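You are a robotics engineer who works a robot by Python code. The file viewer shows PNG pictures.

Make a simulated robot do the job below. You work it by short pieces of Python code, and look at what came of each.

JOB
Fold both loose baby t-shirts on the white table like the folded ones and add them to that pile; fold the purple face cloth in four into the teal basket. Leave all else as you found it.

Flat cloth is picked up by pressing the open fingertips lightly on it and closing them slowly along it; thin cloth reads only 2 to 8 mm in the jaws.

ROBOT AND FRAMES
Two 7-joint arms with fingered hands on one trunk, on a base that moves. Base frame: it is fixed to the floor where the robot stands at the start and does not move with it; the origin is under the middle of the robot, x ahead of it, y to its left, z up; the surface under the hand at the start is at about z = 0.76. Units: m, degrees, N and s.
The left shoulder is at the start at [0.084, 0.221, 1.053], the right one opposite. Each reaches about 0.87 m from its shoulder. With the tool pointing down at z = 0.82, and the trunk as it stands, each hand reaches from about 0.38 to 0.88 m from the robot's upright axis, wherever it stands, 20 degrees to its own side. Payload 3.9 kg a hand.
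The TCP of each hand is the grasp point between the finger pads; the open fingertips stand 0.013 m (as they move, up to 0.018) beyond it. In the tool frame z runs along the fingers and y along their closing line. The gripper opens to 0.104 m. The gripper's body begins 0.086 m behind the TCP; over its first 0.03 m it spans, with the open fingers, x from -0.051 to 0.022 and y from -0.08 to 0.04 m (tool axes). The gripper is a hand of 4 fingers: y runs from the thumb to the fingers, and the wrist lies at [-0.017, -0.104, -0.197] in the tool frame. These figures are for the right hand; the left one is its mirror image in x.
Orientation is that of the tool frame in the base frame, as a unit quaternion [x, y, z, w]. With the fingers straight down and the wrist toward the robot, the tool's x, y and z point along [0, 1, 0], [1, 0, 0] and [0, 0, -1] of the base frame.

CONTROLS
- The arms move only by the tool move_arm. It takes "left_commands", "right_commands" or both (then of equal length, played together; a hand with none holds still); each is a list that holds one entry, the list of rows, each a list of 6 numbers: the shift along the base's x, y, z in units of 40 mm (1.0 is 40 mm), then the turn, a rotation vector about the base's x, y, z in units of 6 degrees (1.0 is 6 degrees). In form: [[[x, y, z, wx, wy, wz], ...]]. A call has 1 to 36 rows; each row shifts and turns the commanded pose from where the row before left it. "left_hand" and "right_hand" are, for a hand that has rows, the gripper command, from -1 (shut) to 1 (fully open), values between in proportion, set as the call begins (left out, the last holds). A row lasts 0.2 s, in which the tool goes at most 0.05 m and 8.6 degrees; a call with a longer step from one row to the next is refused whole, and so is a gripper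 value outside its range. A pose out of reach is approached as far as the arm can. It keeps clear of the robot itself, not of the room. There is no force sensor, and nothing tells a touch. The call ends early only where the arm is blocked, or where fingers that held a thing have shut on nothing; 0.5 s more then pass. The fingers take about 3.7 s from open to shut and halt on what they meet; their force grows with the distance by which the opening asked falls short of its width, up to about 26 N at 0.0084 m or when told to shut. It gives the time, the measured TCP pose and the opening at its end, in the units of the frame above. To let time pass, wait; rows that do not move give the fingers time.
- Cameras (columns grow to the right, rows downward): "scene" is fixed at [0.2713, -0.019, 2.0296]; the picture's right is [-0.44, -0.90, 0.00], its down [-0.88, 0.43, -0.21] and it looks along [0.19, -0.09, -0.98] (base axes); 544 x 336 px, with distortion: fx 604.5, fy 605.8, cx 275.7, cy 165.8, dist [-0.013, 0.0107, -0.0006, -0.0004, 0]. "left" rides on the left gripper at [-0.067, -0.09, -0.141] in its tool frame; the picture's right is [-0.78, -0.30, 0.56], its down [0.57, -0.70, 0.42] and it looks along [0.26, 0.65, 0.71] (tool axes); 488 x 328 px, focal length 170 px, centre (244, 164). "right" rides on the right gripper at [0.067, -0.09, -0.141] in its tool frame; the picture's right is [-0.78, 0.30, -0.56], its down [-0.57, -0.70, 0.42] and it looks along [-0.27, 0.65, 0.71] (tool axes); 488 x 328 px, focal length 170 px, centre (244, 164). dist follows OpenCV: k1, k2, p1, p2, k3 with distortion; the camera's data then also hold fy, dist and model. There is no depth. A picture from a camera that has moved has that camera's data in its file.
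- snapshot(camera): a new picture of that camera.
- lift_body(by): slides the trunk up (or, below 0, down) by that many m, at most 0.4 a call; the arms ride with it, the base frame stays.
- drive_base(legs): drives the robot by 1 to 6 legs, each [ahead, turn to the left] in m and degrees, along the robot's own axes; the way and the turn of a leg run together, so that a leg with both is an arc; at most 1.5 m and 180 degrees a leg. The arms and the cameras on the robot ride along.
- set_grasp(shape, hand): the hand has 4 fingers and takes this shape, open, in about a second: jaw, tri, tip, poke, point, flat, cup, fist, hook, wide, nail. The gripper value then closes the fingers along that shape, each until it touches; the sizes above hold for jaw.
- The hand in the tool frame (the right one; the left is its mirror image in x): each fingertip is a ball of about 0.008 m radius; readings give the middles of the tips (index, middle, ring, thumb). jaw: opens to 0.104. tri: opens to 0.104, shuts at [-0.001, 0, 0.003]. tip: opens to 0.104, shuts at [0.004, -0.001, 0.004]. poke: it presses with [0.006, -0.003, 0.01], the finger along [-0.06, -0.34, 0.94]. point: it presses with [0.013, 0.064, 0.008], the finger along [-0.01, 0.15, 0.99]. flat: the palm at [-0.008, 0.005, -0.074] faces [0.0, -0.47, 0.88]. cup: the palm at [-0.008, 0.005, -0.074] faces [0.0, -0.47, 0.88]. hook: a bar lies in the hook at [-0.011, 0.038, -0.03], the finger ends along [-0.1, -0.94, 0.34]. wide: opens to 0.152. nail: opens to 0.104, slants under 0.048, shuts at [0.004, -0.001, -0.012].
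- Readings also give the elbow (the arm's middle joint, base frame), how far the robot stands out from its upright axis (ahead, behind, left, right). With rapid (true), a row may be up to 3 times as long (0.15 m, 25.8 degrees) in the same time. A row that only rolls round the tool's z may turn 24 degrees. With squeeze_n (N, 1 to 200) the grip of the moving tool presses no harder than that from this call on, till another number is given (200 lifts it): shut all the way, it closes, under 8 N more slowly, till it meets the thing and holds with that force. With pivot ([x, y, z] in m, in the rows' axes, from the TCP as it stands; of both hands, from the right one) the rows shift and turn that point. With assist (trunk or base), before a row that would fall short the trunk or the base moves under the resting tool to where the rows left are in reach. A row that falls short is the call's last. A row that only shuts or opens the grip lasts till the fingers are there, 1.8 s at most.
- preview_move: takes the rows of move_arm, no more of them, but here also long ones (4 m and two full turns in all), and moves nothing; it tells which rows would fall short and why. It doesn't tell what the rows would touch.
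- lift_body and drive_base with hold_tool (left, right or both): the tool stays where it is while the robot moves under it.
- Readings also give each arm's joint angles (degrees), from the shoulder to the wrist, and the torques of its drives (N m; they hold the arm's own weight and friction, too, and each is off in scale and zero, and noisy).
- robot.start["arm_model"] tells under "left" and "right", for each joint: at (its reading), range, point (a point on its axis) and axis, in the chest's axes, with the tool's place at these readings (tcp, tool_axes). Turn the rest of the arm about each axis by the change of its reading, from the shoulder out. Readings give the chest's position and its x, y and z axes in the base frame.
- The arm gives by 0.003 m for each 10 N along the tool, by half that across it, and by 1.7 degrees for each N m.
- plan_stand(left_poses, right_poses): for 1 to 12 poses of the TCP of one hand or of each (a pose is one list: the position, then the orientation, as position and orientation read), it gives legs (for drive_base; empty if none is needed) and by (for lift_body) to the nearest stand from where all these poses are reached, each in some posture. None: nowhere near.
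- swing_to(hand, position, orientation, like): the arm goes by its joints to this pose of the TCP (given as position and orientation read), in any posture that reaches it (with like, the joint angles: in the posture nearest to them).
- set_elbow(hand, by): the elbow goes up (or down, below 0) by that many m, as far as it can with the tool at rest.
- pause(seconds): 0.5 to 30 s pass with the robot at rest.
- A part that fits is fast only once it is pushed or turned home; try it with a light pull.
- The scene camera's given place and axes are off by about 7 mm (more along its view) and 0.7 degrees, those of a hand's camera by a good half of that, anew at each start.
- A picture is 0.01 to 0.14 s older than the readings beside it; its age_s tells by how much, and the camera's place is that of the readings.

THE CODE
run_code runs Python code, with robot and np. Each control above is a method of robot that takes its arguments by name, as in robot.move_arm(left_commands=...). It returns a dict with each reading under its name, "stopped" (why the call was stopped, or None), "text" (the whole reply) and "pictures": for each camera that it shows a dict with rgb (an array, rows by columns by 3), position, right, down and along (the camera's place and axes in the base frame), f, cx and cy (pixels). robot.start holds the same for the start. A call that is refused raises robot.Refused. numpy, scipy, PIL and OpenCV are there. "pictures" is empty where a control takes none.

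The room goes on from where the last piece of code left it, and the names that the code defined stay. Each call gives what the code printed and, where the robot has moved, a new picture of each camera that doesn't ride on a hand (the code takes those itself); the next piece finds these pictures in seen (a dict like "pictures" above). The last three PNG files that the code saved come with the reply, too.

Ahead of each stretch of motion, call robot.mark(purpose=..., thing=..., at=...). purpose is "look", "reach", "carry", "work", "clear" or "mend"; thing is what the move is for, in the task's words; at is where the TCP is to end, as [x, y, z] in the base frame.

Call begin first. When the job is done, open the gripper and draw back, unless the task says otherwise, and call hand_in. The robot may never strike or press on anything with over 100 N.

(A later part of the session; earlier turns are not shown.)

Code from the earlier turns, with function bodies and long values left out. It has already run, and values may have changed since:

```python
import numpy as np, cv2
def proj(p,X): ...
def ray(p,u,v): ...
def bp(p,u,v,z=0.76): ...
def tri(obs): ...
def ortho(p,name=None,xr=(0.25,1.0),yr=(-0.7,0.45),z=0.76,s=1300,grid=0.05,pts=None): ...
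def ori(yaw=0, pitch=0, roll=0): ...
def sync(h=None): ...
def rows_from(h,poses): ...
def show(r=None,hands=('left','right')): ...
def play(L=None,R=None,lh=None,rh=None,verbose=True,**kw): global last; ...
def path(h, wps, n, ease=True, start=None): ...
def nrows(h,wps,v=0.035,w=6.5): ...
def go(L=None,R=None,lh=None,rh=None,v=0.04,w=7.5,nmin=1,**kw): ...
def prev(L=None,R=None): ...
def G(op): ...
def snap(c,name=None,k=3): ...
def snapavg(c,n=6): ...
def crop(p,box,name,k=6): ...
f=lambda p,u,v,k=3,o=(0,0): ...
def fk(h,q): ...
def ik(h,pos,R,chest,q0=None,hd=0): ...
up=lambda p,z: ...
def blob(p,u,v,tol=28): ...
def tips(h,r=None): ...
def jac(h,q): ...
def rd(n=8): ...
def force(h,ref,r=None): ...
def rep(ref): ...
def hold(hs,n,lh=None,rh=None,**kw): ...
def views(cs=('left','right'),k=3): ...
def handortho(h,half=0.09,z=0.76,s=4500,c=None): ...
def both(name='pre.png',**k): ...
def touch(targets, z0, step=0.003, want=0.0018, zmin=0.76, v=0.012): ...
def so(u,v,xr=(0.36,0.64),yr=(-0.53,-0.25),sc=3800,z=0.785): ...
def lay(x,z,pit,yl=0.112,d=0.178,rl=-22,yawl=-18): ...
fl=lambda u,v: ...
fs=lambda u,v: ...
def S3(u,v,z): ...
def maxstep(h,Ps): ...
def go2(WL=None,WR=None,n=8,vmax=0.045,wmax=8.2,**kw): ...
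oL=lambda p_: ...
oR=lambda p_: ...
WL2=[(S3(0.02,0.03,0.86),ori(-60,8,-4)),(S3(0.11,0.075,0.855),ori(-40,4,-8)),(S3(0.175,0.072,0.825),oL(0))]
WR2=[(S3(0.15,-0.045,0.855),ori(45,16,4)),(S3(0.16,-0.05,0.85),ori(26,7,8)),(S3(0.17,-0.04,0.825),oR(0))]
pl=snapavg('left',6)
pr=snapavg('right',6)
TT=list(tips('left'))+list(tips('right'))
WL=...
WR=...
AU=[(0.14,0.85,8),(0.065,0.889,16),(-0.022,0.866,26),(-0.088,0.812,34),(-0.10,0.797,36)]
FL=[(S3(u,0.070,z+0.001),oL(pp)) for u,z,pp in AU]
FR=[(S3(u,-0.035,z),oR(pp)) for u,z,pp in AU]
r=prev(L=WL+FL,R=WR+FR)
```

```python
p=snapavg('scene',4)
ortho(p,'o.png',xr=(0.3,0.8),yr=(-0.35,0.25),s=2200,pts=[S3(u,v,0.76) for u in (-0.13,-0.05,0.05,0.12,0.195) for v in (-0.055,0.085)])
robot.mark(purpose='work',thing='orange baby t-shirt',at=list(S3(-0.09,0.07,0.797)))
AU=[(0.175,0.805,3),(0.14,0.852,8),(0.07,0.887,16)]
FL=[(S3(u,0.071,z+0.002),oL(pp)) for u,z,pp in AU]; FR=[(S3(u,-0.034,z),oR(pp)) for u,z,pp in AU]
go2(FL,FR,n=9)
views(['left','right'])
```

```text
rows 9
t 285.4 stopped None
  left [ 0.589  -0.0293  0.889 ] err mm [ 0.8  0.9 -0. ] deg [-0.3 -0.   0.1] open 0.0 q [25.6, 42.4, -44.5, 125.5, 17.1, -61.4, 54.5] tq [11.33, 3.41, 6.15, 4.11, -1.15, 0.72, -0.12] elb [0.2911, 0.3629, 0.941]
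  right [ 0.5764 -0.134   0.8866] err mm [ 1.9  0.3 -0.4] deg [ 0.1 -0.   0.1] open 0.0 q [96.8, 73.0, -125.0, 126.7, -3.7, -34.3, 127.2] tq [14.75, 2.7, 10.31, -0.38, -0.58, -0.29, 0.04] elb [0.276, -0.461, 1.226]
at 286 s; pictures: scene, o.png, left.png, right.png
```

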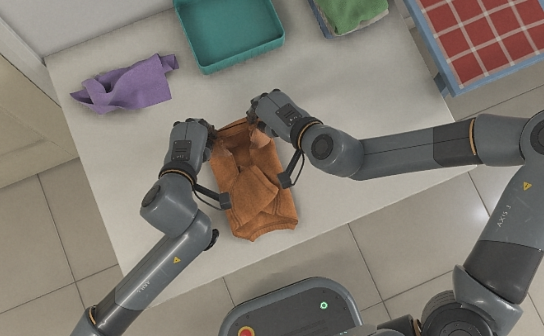

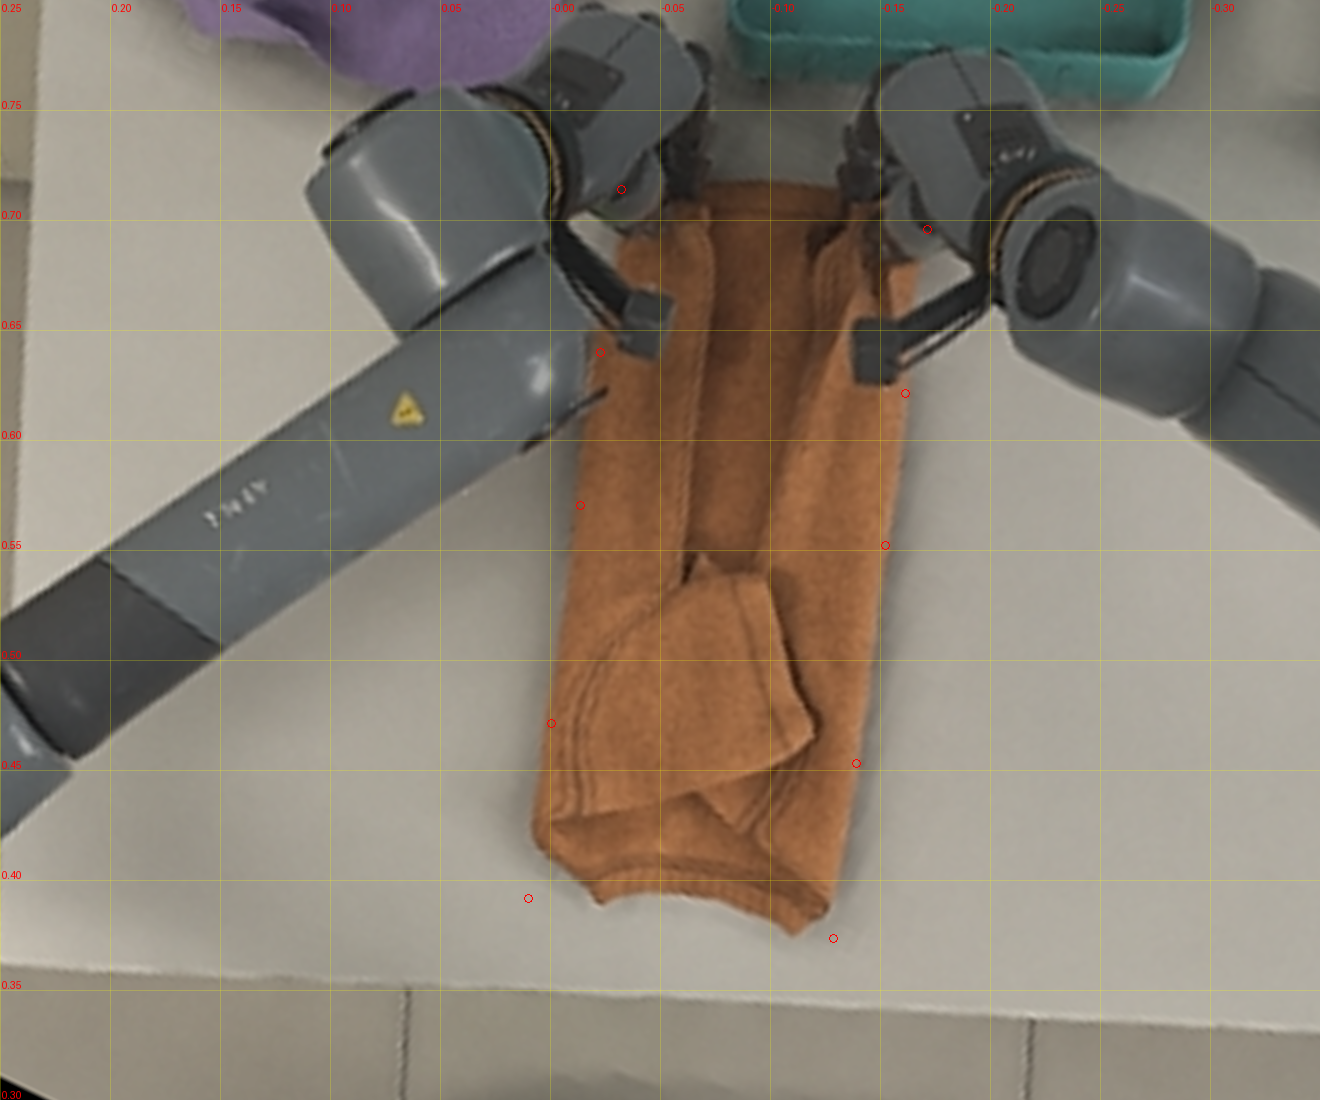

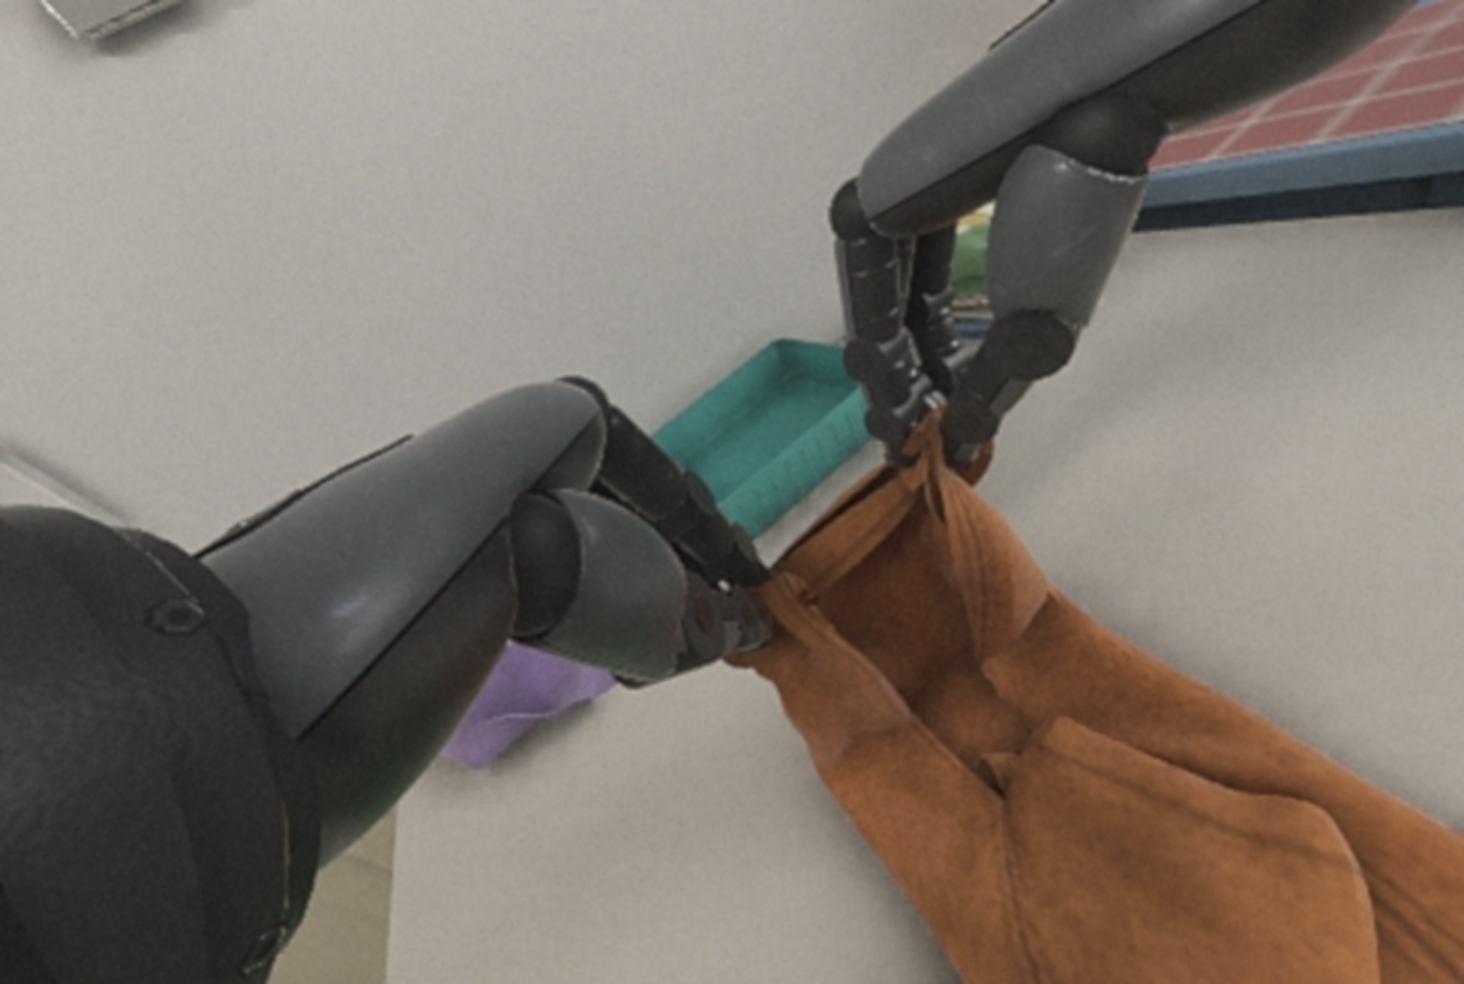

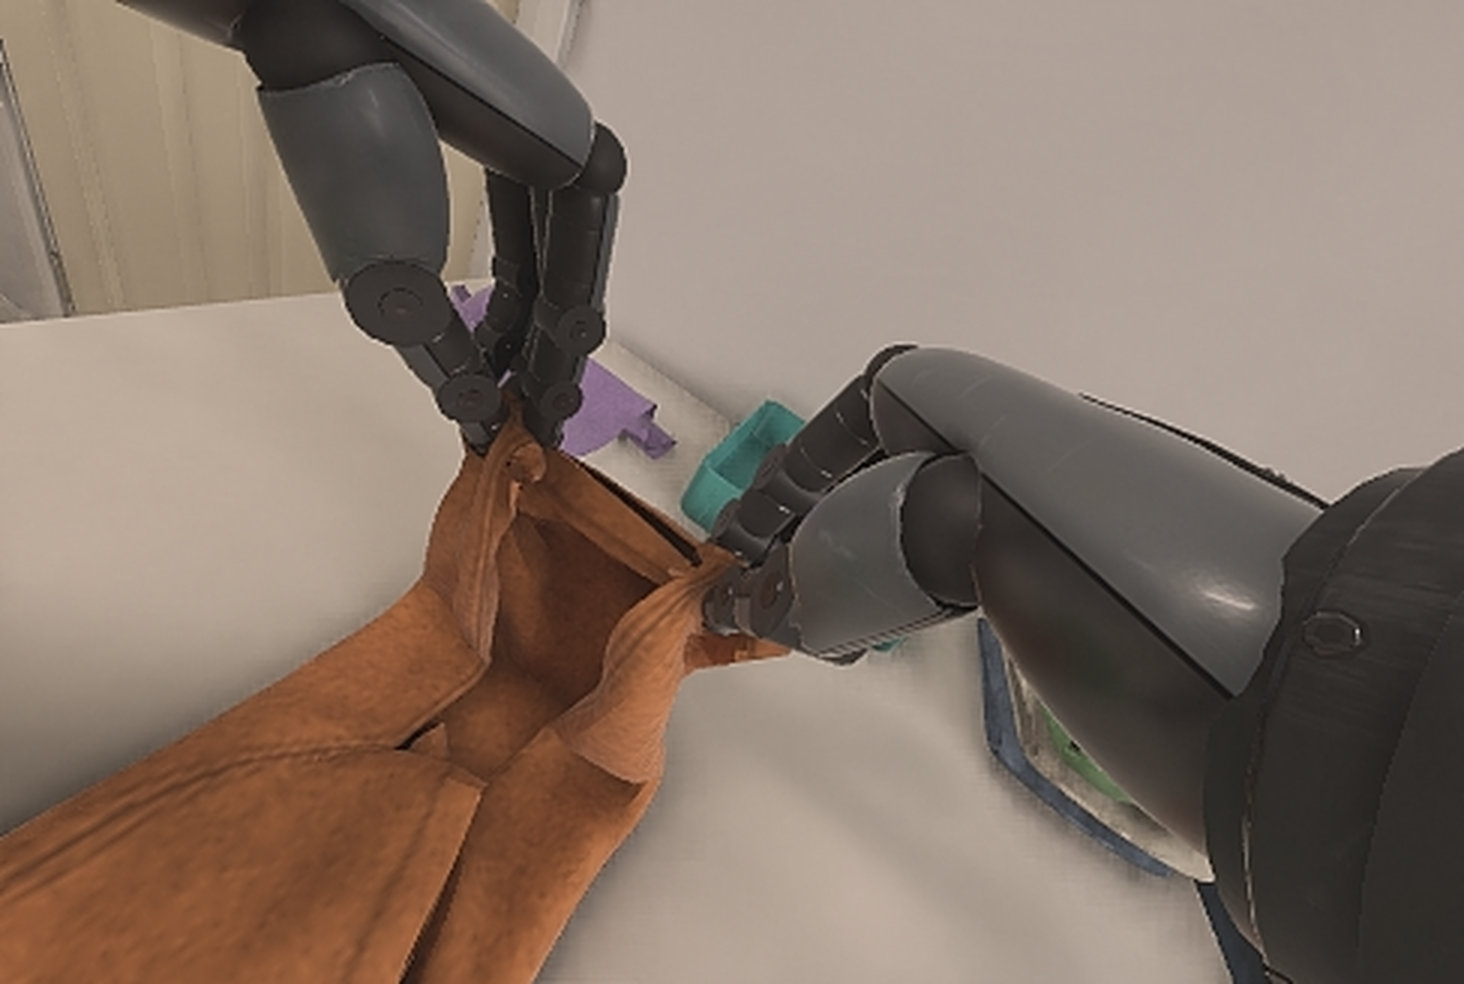

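```python
AU=[(-0.015,0.868,26),(-0.078,0.818,34),(-0.093,0.798,36)]
FL=[(S3(u,0.069,z+0.002),oL(pp)) for u,z,pp in AU]; FR=[(S3(u,-0.035,z),oR(pp)) for u,z,pp in AU]
r=prev(L=FL,R=FR)
if 'every row is in reach' in r['text']:
    go2(FL,FR,n=10)
    p=snapavg('scene',4)
    ortho(p,'o.png',xr=(0.3,0.7),yr=(-0.3,0.15),s=2800,pts=[S3(u,v,0.76) for u in (-0.13,-0.05,0.05) for v in (-0.055,0.085)])
    views(['left','right'])
```

```text
every row is in reach
left fingertips at the last pose, as now bent (base frame): [[0.431, -0.02, 0.801], [0.437, -0.004, 0.796], [0.44, 0.015, 0.794], [0.423, -0.009, 0.792]]
right fingertips at the last pose, as now bent (base frame): [[0.421, -0.106, 0.8], [0.423, -0.123, 0.795], [0.42, -0.142, 0.793], [0.41, -0.115, 0.79]]
rows 10
t 288.1 stopped None
  left [ 0.4267 -0.0107  0.7997] err mm [ 0.4  0.3 -0.3] deg [-0.1  0.5 -0.3] open 0.0 q [-26.0, 35.5, -45.9, 127.4, -57.5, -25.1, 78.7] tq [1.5, 1.6, 0.89, 7.12, -0.68, 0.29, -0.09] elb [0.0318, 0.3619, 0.905]
  right [ 0.4134 -0.1141  0.798 ] err mm [ 0.7 -0.   0. ] deg [0.3 0.1 0.3] open 0.0 q [54.4, 66.4, -122.2, 131.0, -56.0, -74.6, 137.2] tq [9.45, 4.91, 5.63, 6.22, -1.31, -0.64, 0.04] elb [0.2471, -0.4809, 1.073]
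at 288 s; pictures: scene, o.png, left.png, right.png
```

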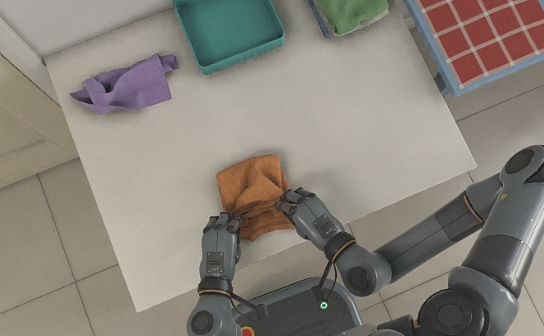

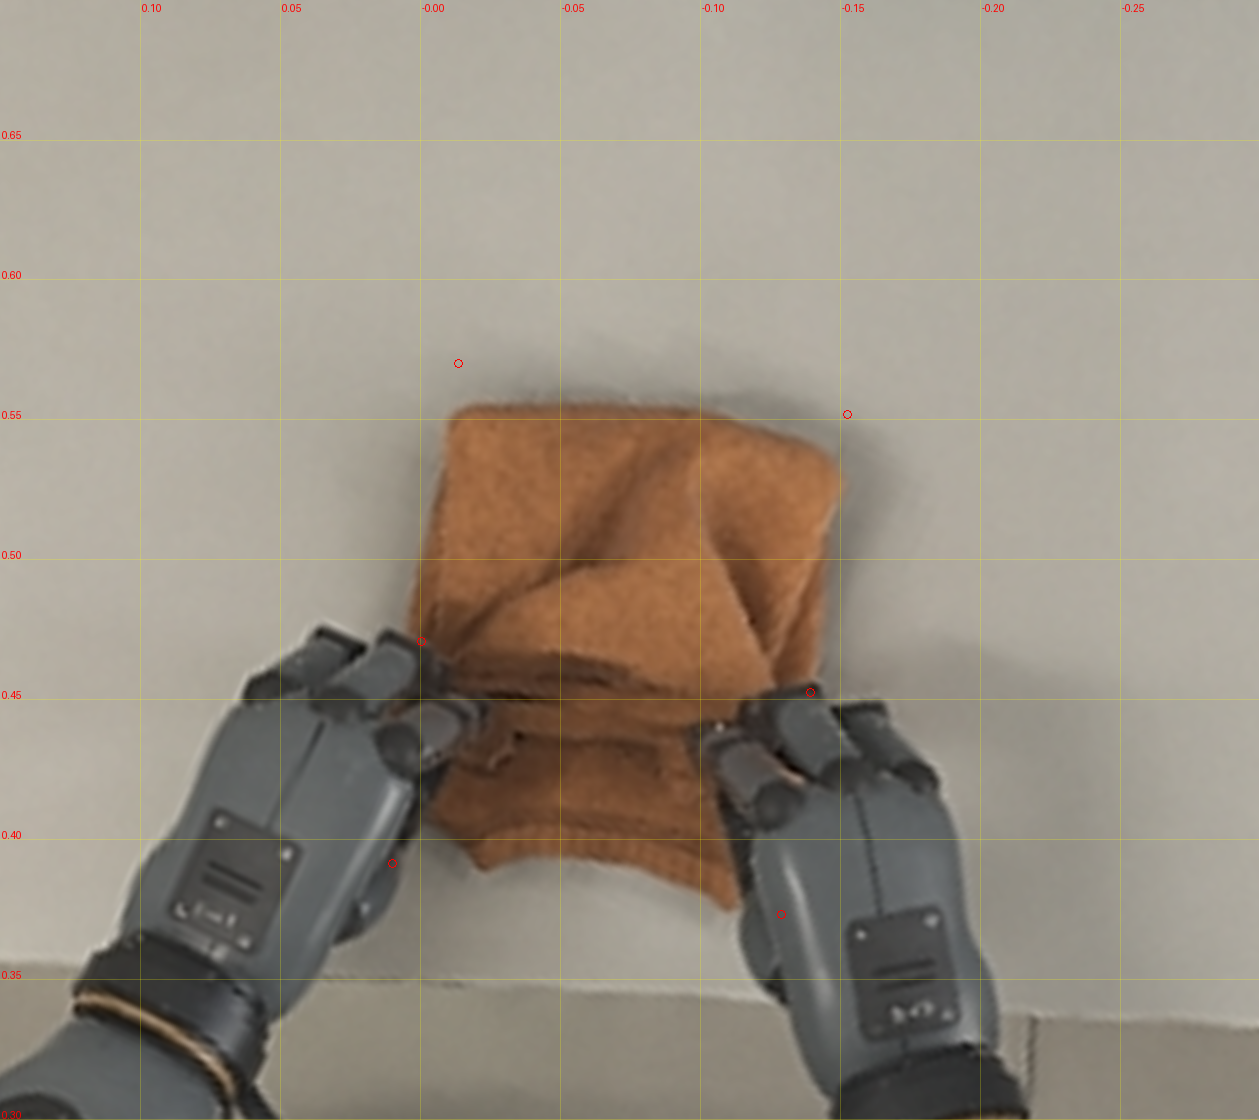

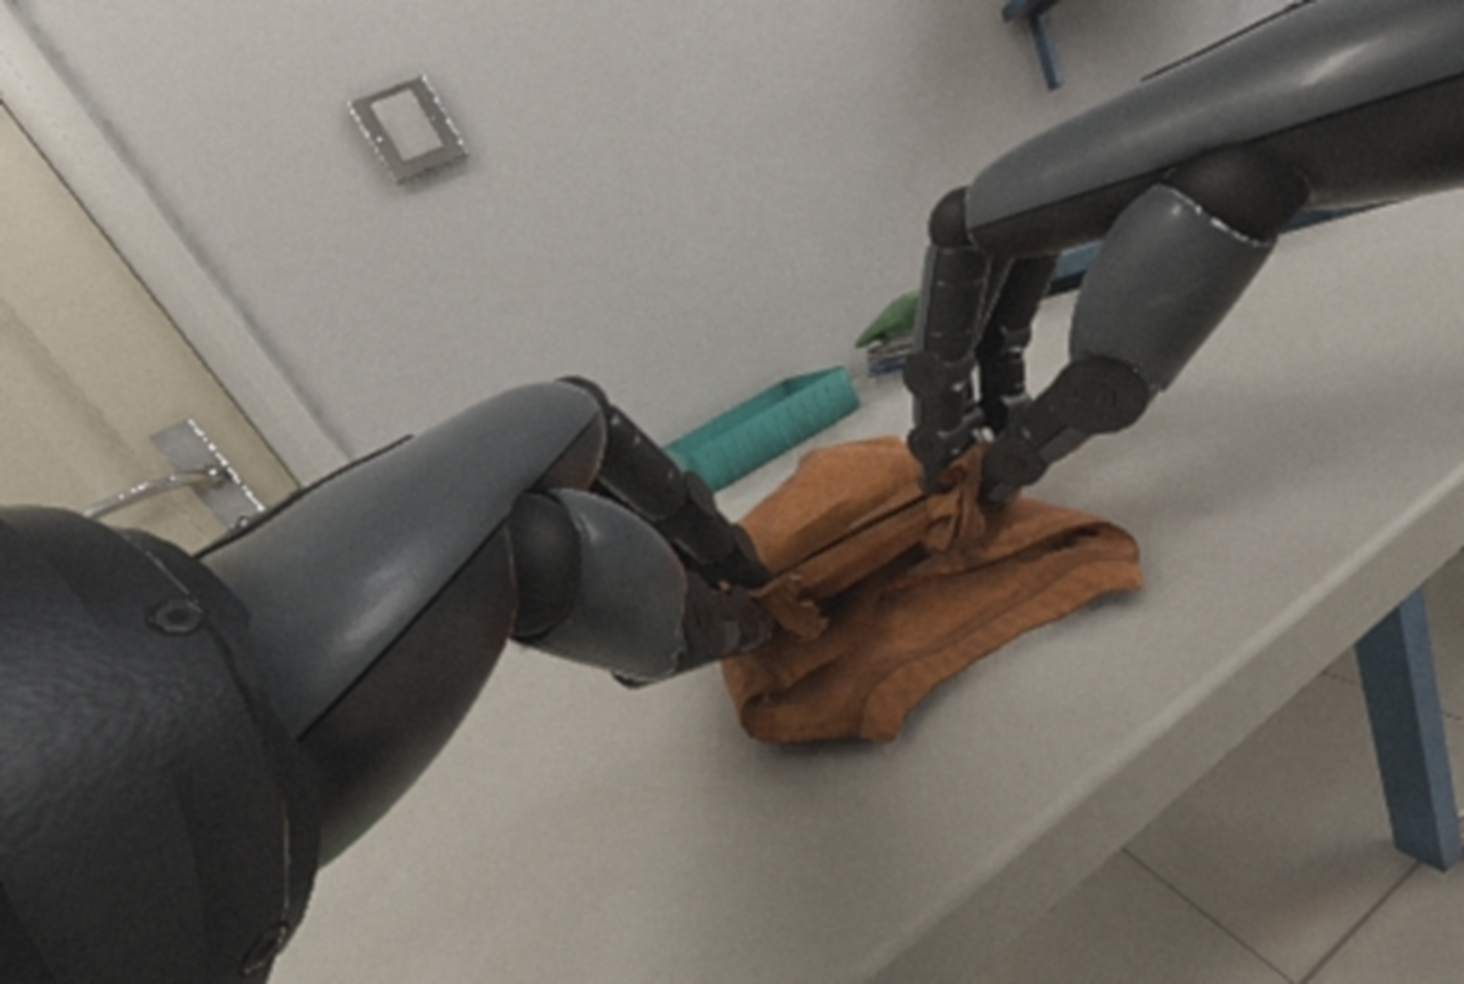

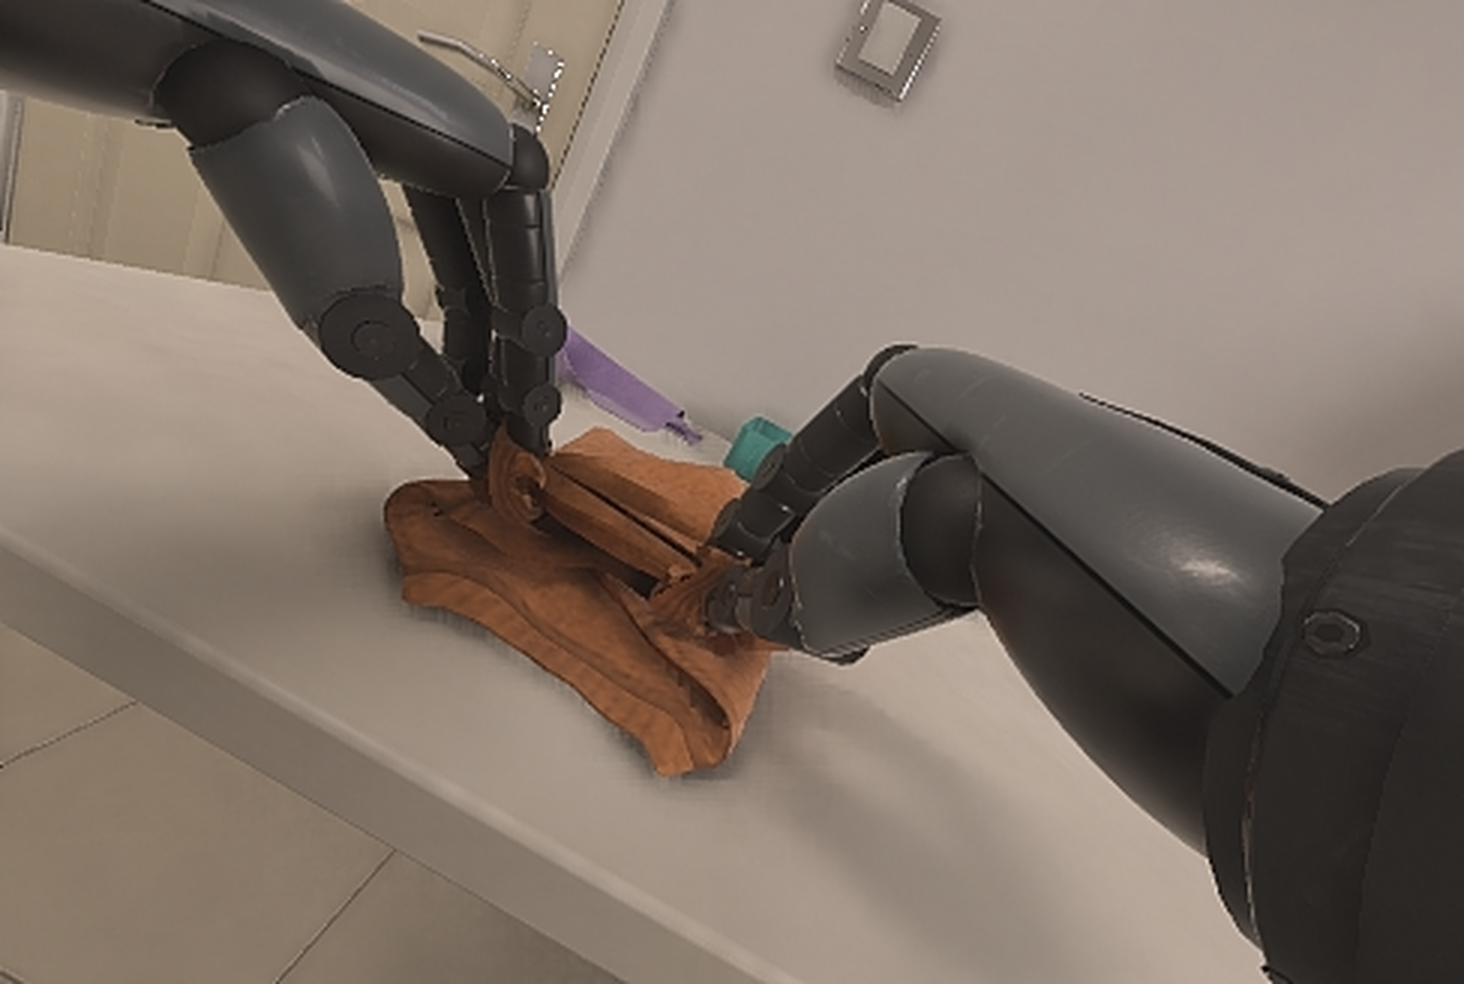

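```python
robot.mark(purpose='clear',thing='orange baby t-shirt',at=list(S3(-0.11,0.07,0.81)))
Lp=path('left',[(S3(-0.096,0.069,0.800),oL(36))],5,ease=False)
Rp=path('right',[(S3(-0.096,-0.035,0.798),oR(36))],5,ease=False)
play(L=Lp,R=Rp,lh=G(0.024),rh=G(0.024))
views(['left','right'])
p=snapavg('scene',4)
ortho(p,'o.png',xr=(0.3,0.7),yr=(-0.3,0.15),s=2800,pts=[S3(u,v,0.76) for u in (-0.13,-0.05,0.05) for v in (-0.055,0.085)])
```

```text
t 290.2 stopped None
  left [ 0.4236 -0.0104  0.8006] err mm [0.3 0.2 0.6] deg [-0.1  0.5 -0.3] open 0.0254 q [-26.6, 35.6, -45.9, 127.8, -58.0, -24.9, 78.8] tq [0.92, 1.35, 0.82, 6.9, -0.8, 0.44, -0.07] elb [0.029, 0.3622, 0.9069]
  right [ 0.4103 -0.1137  0.7976] err mm [ 0.5 -0.  -0.4] deg [0.3 0.1 0.3] open 0.0209 q [54.0, 66.3, -122.3, 131.2, -56.3, -75.0, 137.0] tq [8.69, 3.87, 5.73, 6.25, -1.37, -0.71, 0.02] elb [0.2473, -0.4812, 1.0711]
at 290 s; pictures: scene, left.png, right.png, o.png
```

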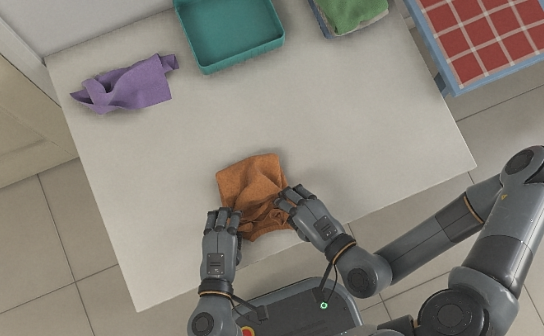

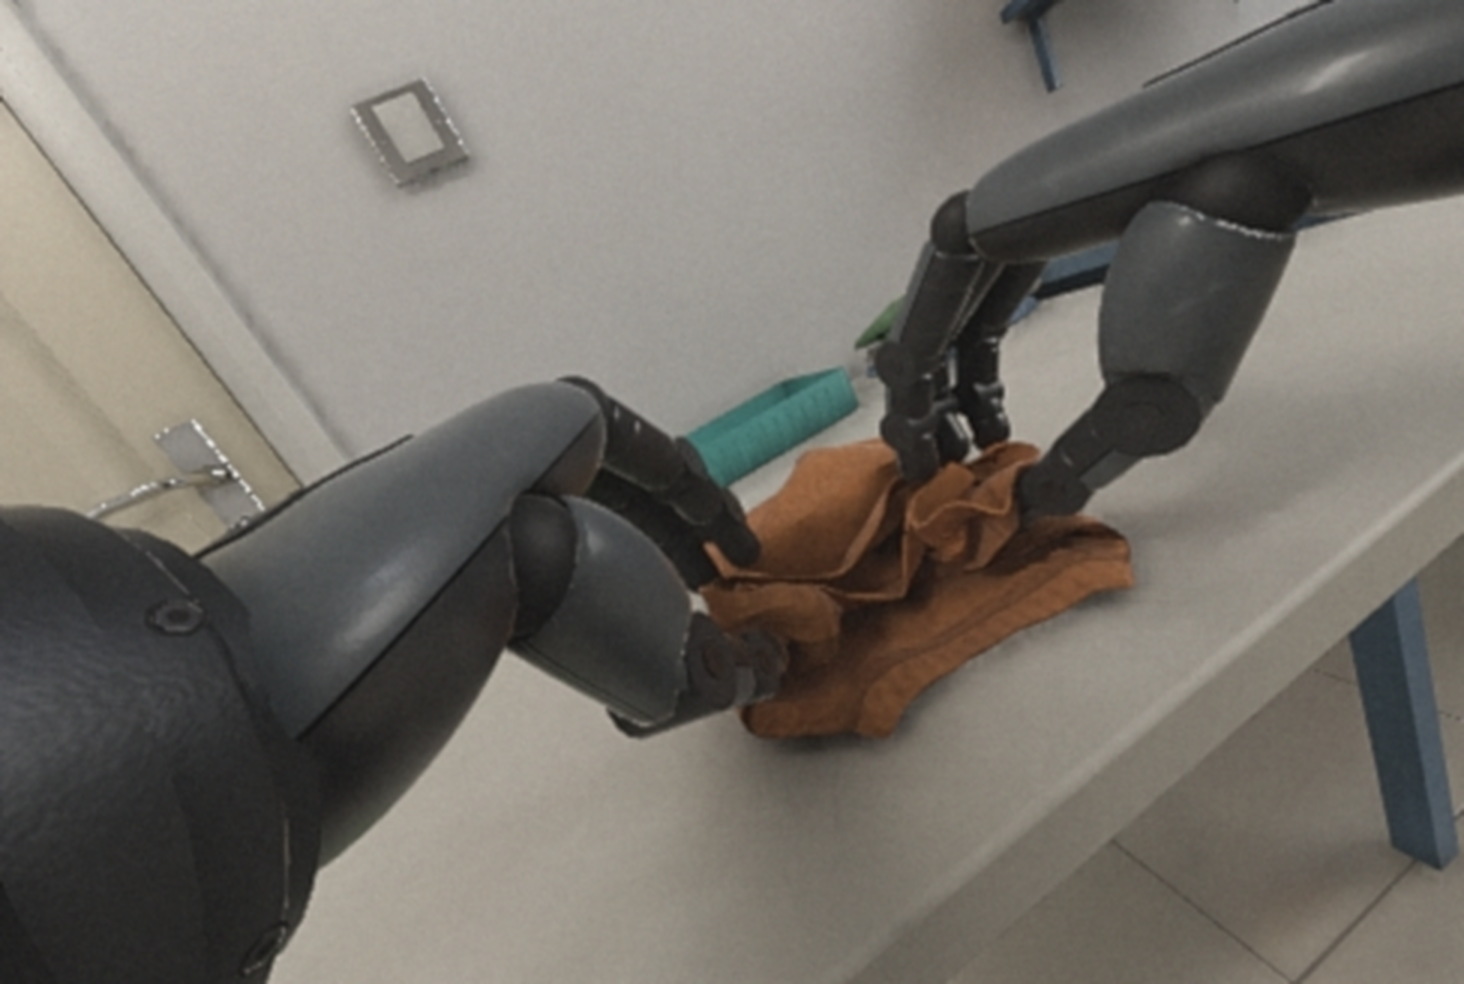

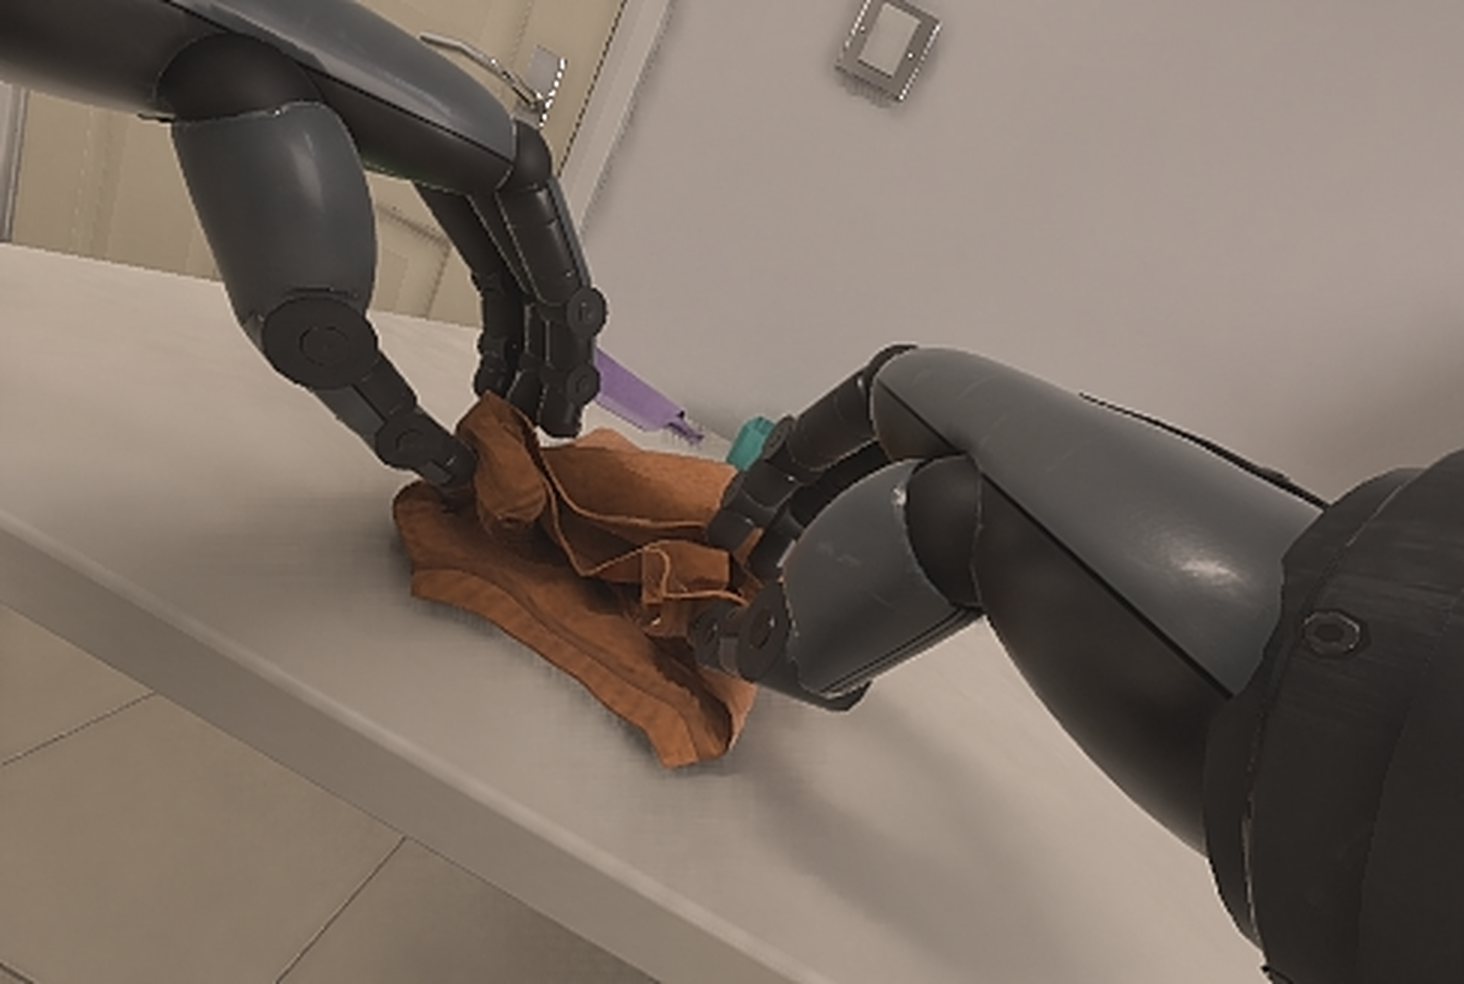

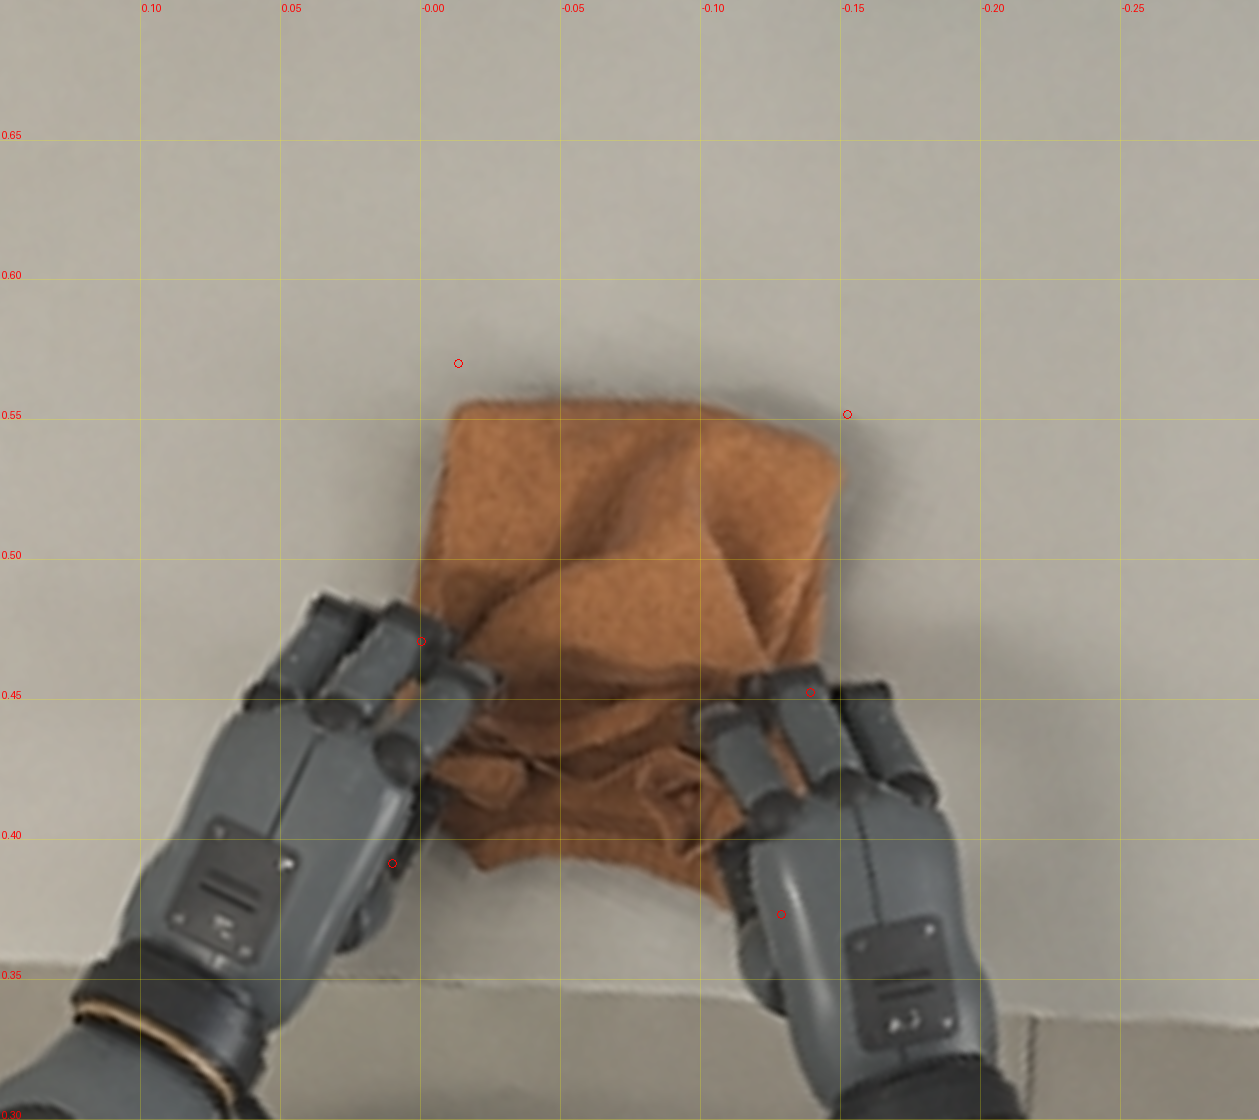

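```python
AU=[(-0.114,0.798,25,0.001),(-0.135,0.796,13,0.004),(-0.152,0.798,6,0.006),(-0.15,0.83,4,0.012)]
FL=[(S3(u,0.069+d,z+0.002),oL(pp)) for u,z,pp,d in AU]; FR=[(S3(u,-0.035-d,z),oR(pp)) for u,z,pp,d in AU]
r=prev(L=FL,R=FR)
if 'every row is in reach' in r['text']:
    go2(FL,FR,n=9)
    p=snapavg('scene',4)
    ortho(p,'o.png',xr=(0.3,0.7),yr=(-0.3,0.15),s=2800,pts=[S3(u,v,0.76) for u in (-0.13,-0.05,0.05) for v in (-0.055,0.085)])
    views(['left','right'])
```

```text
left hand would fall short: row 3, 4 (row 3: joint 4 at its end (1 is at the shoulder); short by 0.014 m and 6.0 degrees; the last pose is in reach with the trunk moved by 0.05 m; with assist the robot looks for a place from which the rows are in reach)
right hand would fall short: row 3, 4 (row 3: joint 3, 4 at its end (1 is at the shoulder); short by 0.018 m and 7.0 degrees; the last pose is in reach with the trunk moved by 0.05 m; with assist the robot looks for a place from which the rows are in reach)
left fingertips at the last pose, as now bent (base frame): [[0.385, -0.008, 0.831], [0.394, 0.009, 0.827], [0.403, 0.027, 0.827], [0.353, 0.017, 0.828]]
right fingertips at the last pose, as now bent (base frame): [[0.373, -0.106, 0.829], [0.376, -0.125, 0.826], [0.376, -0.145, 0.825], [0.339, -0.121, 0.826]]
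at 290 s; pictures: scene
```

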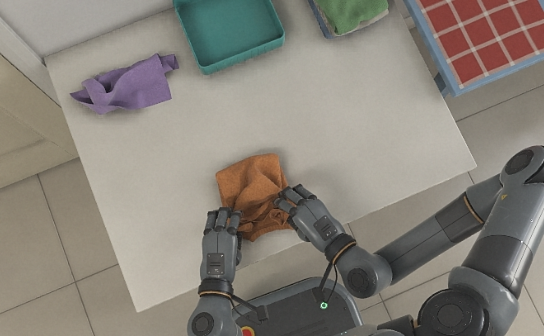

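```python
for pe,ue in [(14,-0.145),(18,-0.145),(22,-0.145),(18,-0.138),(26,-0.14)]:
    AU=[(-0.114,0.797,(36+pe)/2+2,0.001),(-0.13,0.795,pe+3,0.004),(ue,0.794,pe,0.006)]
    FL=[(S3(u,0.069+d,z+0.002),oL(pp)) for u,z,pp,d in AU]; FR=[(S3(u,-0.035-d,z),oR(pp)) for u,z,pp,d in AU]
    print(pe,ue); r=prev(L=FL,R=FR)
```

```text
14 -0.145
every row is in reach
left fingertips at the last pose, as now bent (base frame): [[0.39, -0.014, 0.799], [0.399, 0.003, 0.795], [0.407, 0.021, 0.794], [0.358, 0.009, 0.788]]
right fingertips at the last pose, as now bent (base frame): [[0.379, -0.102, 0.796], [0.382, -0.12, 0.793], [0.381, -0.141, 0.791], [0.346, -0.115, 0.787]]
18 -0.145
every row is in reach
left fingertips at the last pose, as now bent (base frame): [[0.39, -0.014, 0.8], [0.399, 0.003, 0.796], [0.407, 0.022, 0.795], [0.358, 0.009, 0.787]]
right fingertips at the last pose, as now bent (base frame): [[0.379, -0.102, 0.797], [0.382, -0.12, 0.795], [0.381, -0.141, 0.792], [0.346, -0.115, 0.786]]
22 -0.145
every row is in reach
left fingertips at the last pose, as now bent (base frame): [[0.389, -0.014, 0.801], [0.399, 0.004, 0.798], [0.407, 0.022, 0.797], [0.358, 0.008, 0.786]]
right fingertips at the last pose, as now bent (base frame): [[0.378, -0.102, 0.799], [0.382, -0.121, 0.796], [0.38, -0.141, 0.793], [0.347, -0.114, 0.785]]
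18 -0.138
every row is in reach
left fingertips at the last pose, as now bent (base frame): [[0.396, -0.015, 0.8], [0.406, 0.002, 0.796], [0.414, 0.021, 0.795], [0.365, 0.008, 0.787]]
right fingertips at the last pose, as now bent (base frame): [[0.386, -0.103, 0.797], [0.389, -0.121, 0.795], [0.388, -0.142, 0.792], [0.353, -0.116, 0.786]]
26 -0.14
every row is in reach
left fingertips at the last pose, as now bent (base frame): [[0.394, -0.014, 0.803], [0.404, 0.003, 0.799], [0.411, 0.022, 0.798], [0.364, 0.007, 0.784]]
right fingertips at the last pose, as now bent (base frame): [[0.383, -0.103, 0.8], [0.387, -0.122, 0.797], [0.385, -0.142, 0.794], [0.352, -0.115, 0.784]]
at 290 s; pictures: scene
```

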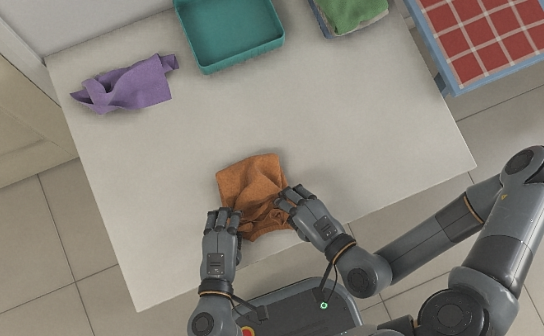

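```python
pe,ue=14,-0.145
AU=[(-0.114,0.796,26,0.001),(-0.13,0.793,17,0.004),(ue,0.791,pe,0.006)]
FL=[(S3(u,0.069+d,z+0.002),oL(pp)) for u,z,pp,d in AU]; FR=[(S3(u,-0.035-d,z),oR(pp)) for u,z,pp,d in AU]
go2(FL,FR,n=7)
last=robot.lift_body(by=0.06); sync(); show()
p=snapavg('scene',4)
ortho(p,'o.png',xr=(0.3,0.7),yr=(-0.3,0.15),s=2800,pts=[S3(u,v,0.76) for u in (-0.13,-0.05,0.05) for v in (-0.055,0.085)])
views(['left','right'])
```

```text
rows 7
t 292.1 stopped None
  left [0.3761 0.0027 0.7929] err mm [ 0.6  0.9 -0.1] deg [-0.3 -0.1  0.1] open 0.0254 q [-14.4, 49.0, -57.3, 143.1, -23.8, -52.5, 61.4] tq [2.34, 2.85, 2.03, 6.61, -1.12, 0.53, -0.15] elb [0.0958, 0.413, 0.927]
  right [ 0.3615 -0.1127  0.7907] err mm [ 1.1  0.5 -0.3] deg [ 0.3 -0.1  0.1] open 0.0245 q [79.2, 66.3, -143.2, 143.9, -35.8, -67.2, 138.3] tq [9.84, 2.63, 4.61, 5.97, -1.37, -0.67, 0.02] elb [0.288, -0.4651, 1.15]
t 293.4 stopped None
  left [0.3757 0.0024 0.8528] err mm [0. 0. 0.] deg [0. 0. 0.] open 0.0254 q [-14.3, 49.3, -57.5, 143.0, -24.1, -52.5, 61.8] tq [2.23, 2.99, 1.98, 6.99, -1.12, 0.52, -0.13] elb [0.0971, 0.414, 0.988]
  right [ 0.3615 -0.1134  0.8505] err mm [0. 0. 0.] deg [0. 0. 0.] open 0.0245 q [79.0, 66.4, -143.0, 143.8, -35.7, -67.1, 138.1] tq [10.05, 3.45, 4.64, 6.03, -1.46, -0.45, -0.03] elb [0.2869, -0.4658, 1.2088]
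at 293 s; pictures: scene, o.png, left.png, right.png
```

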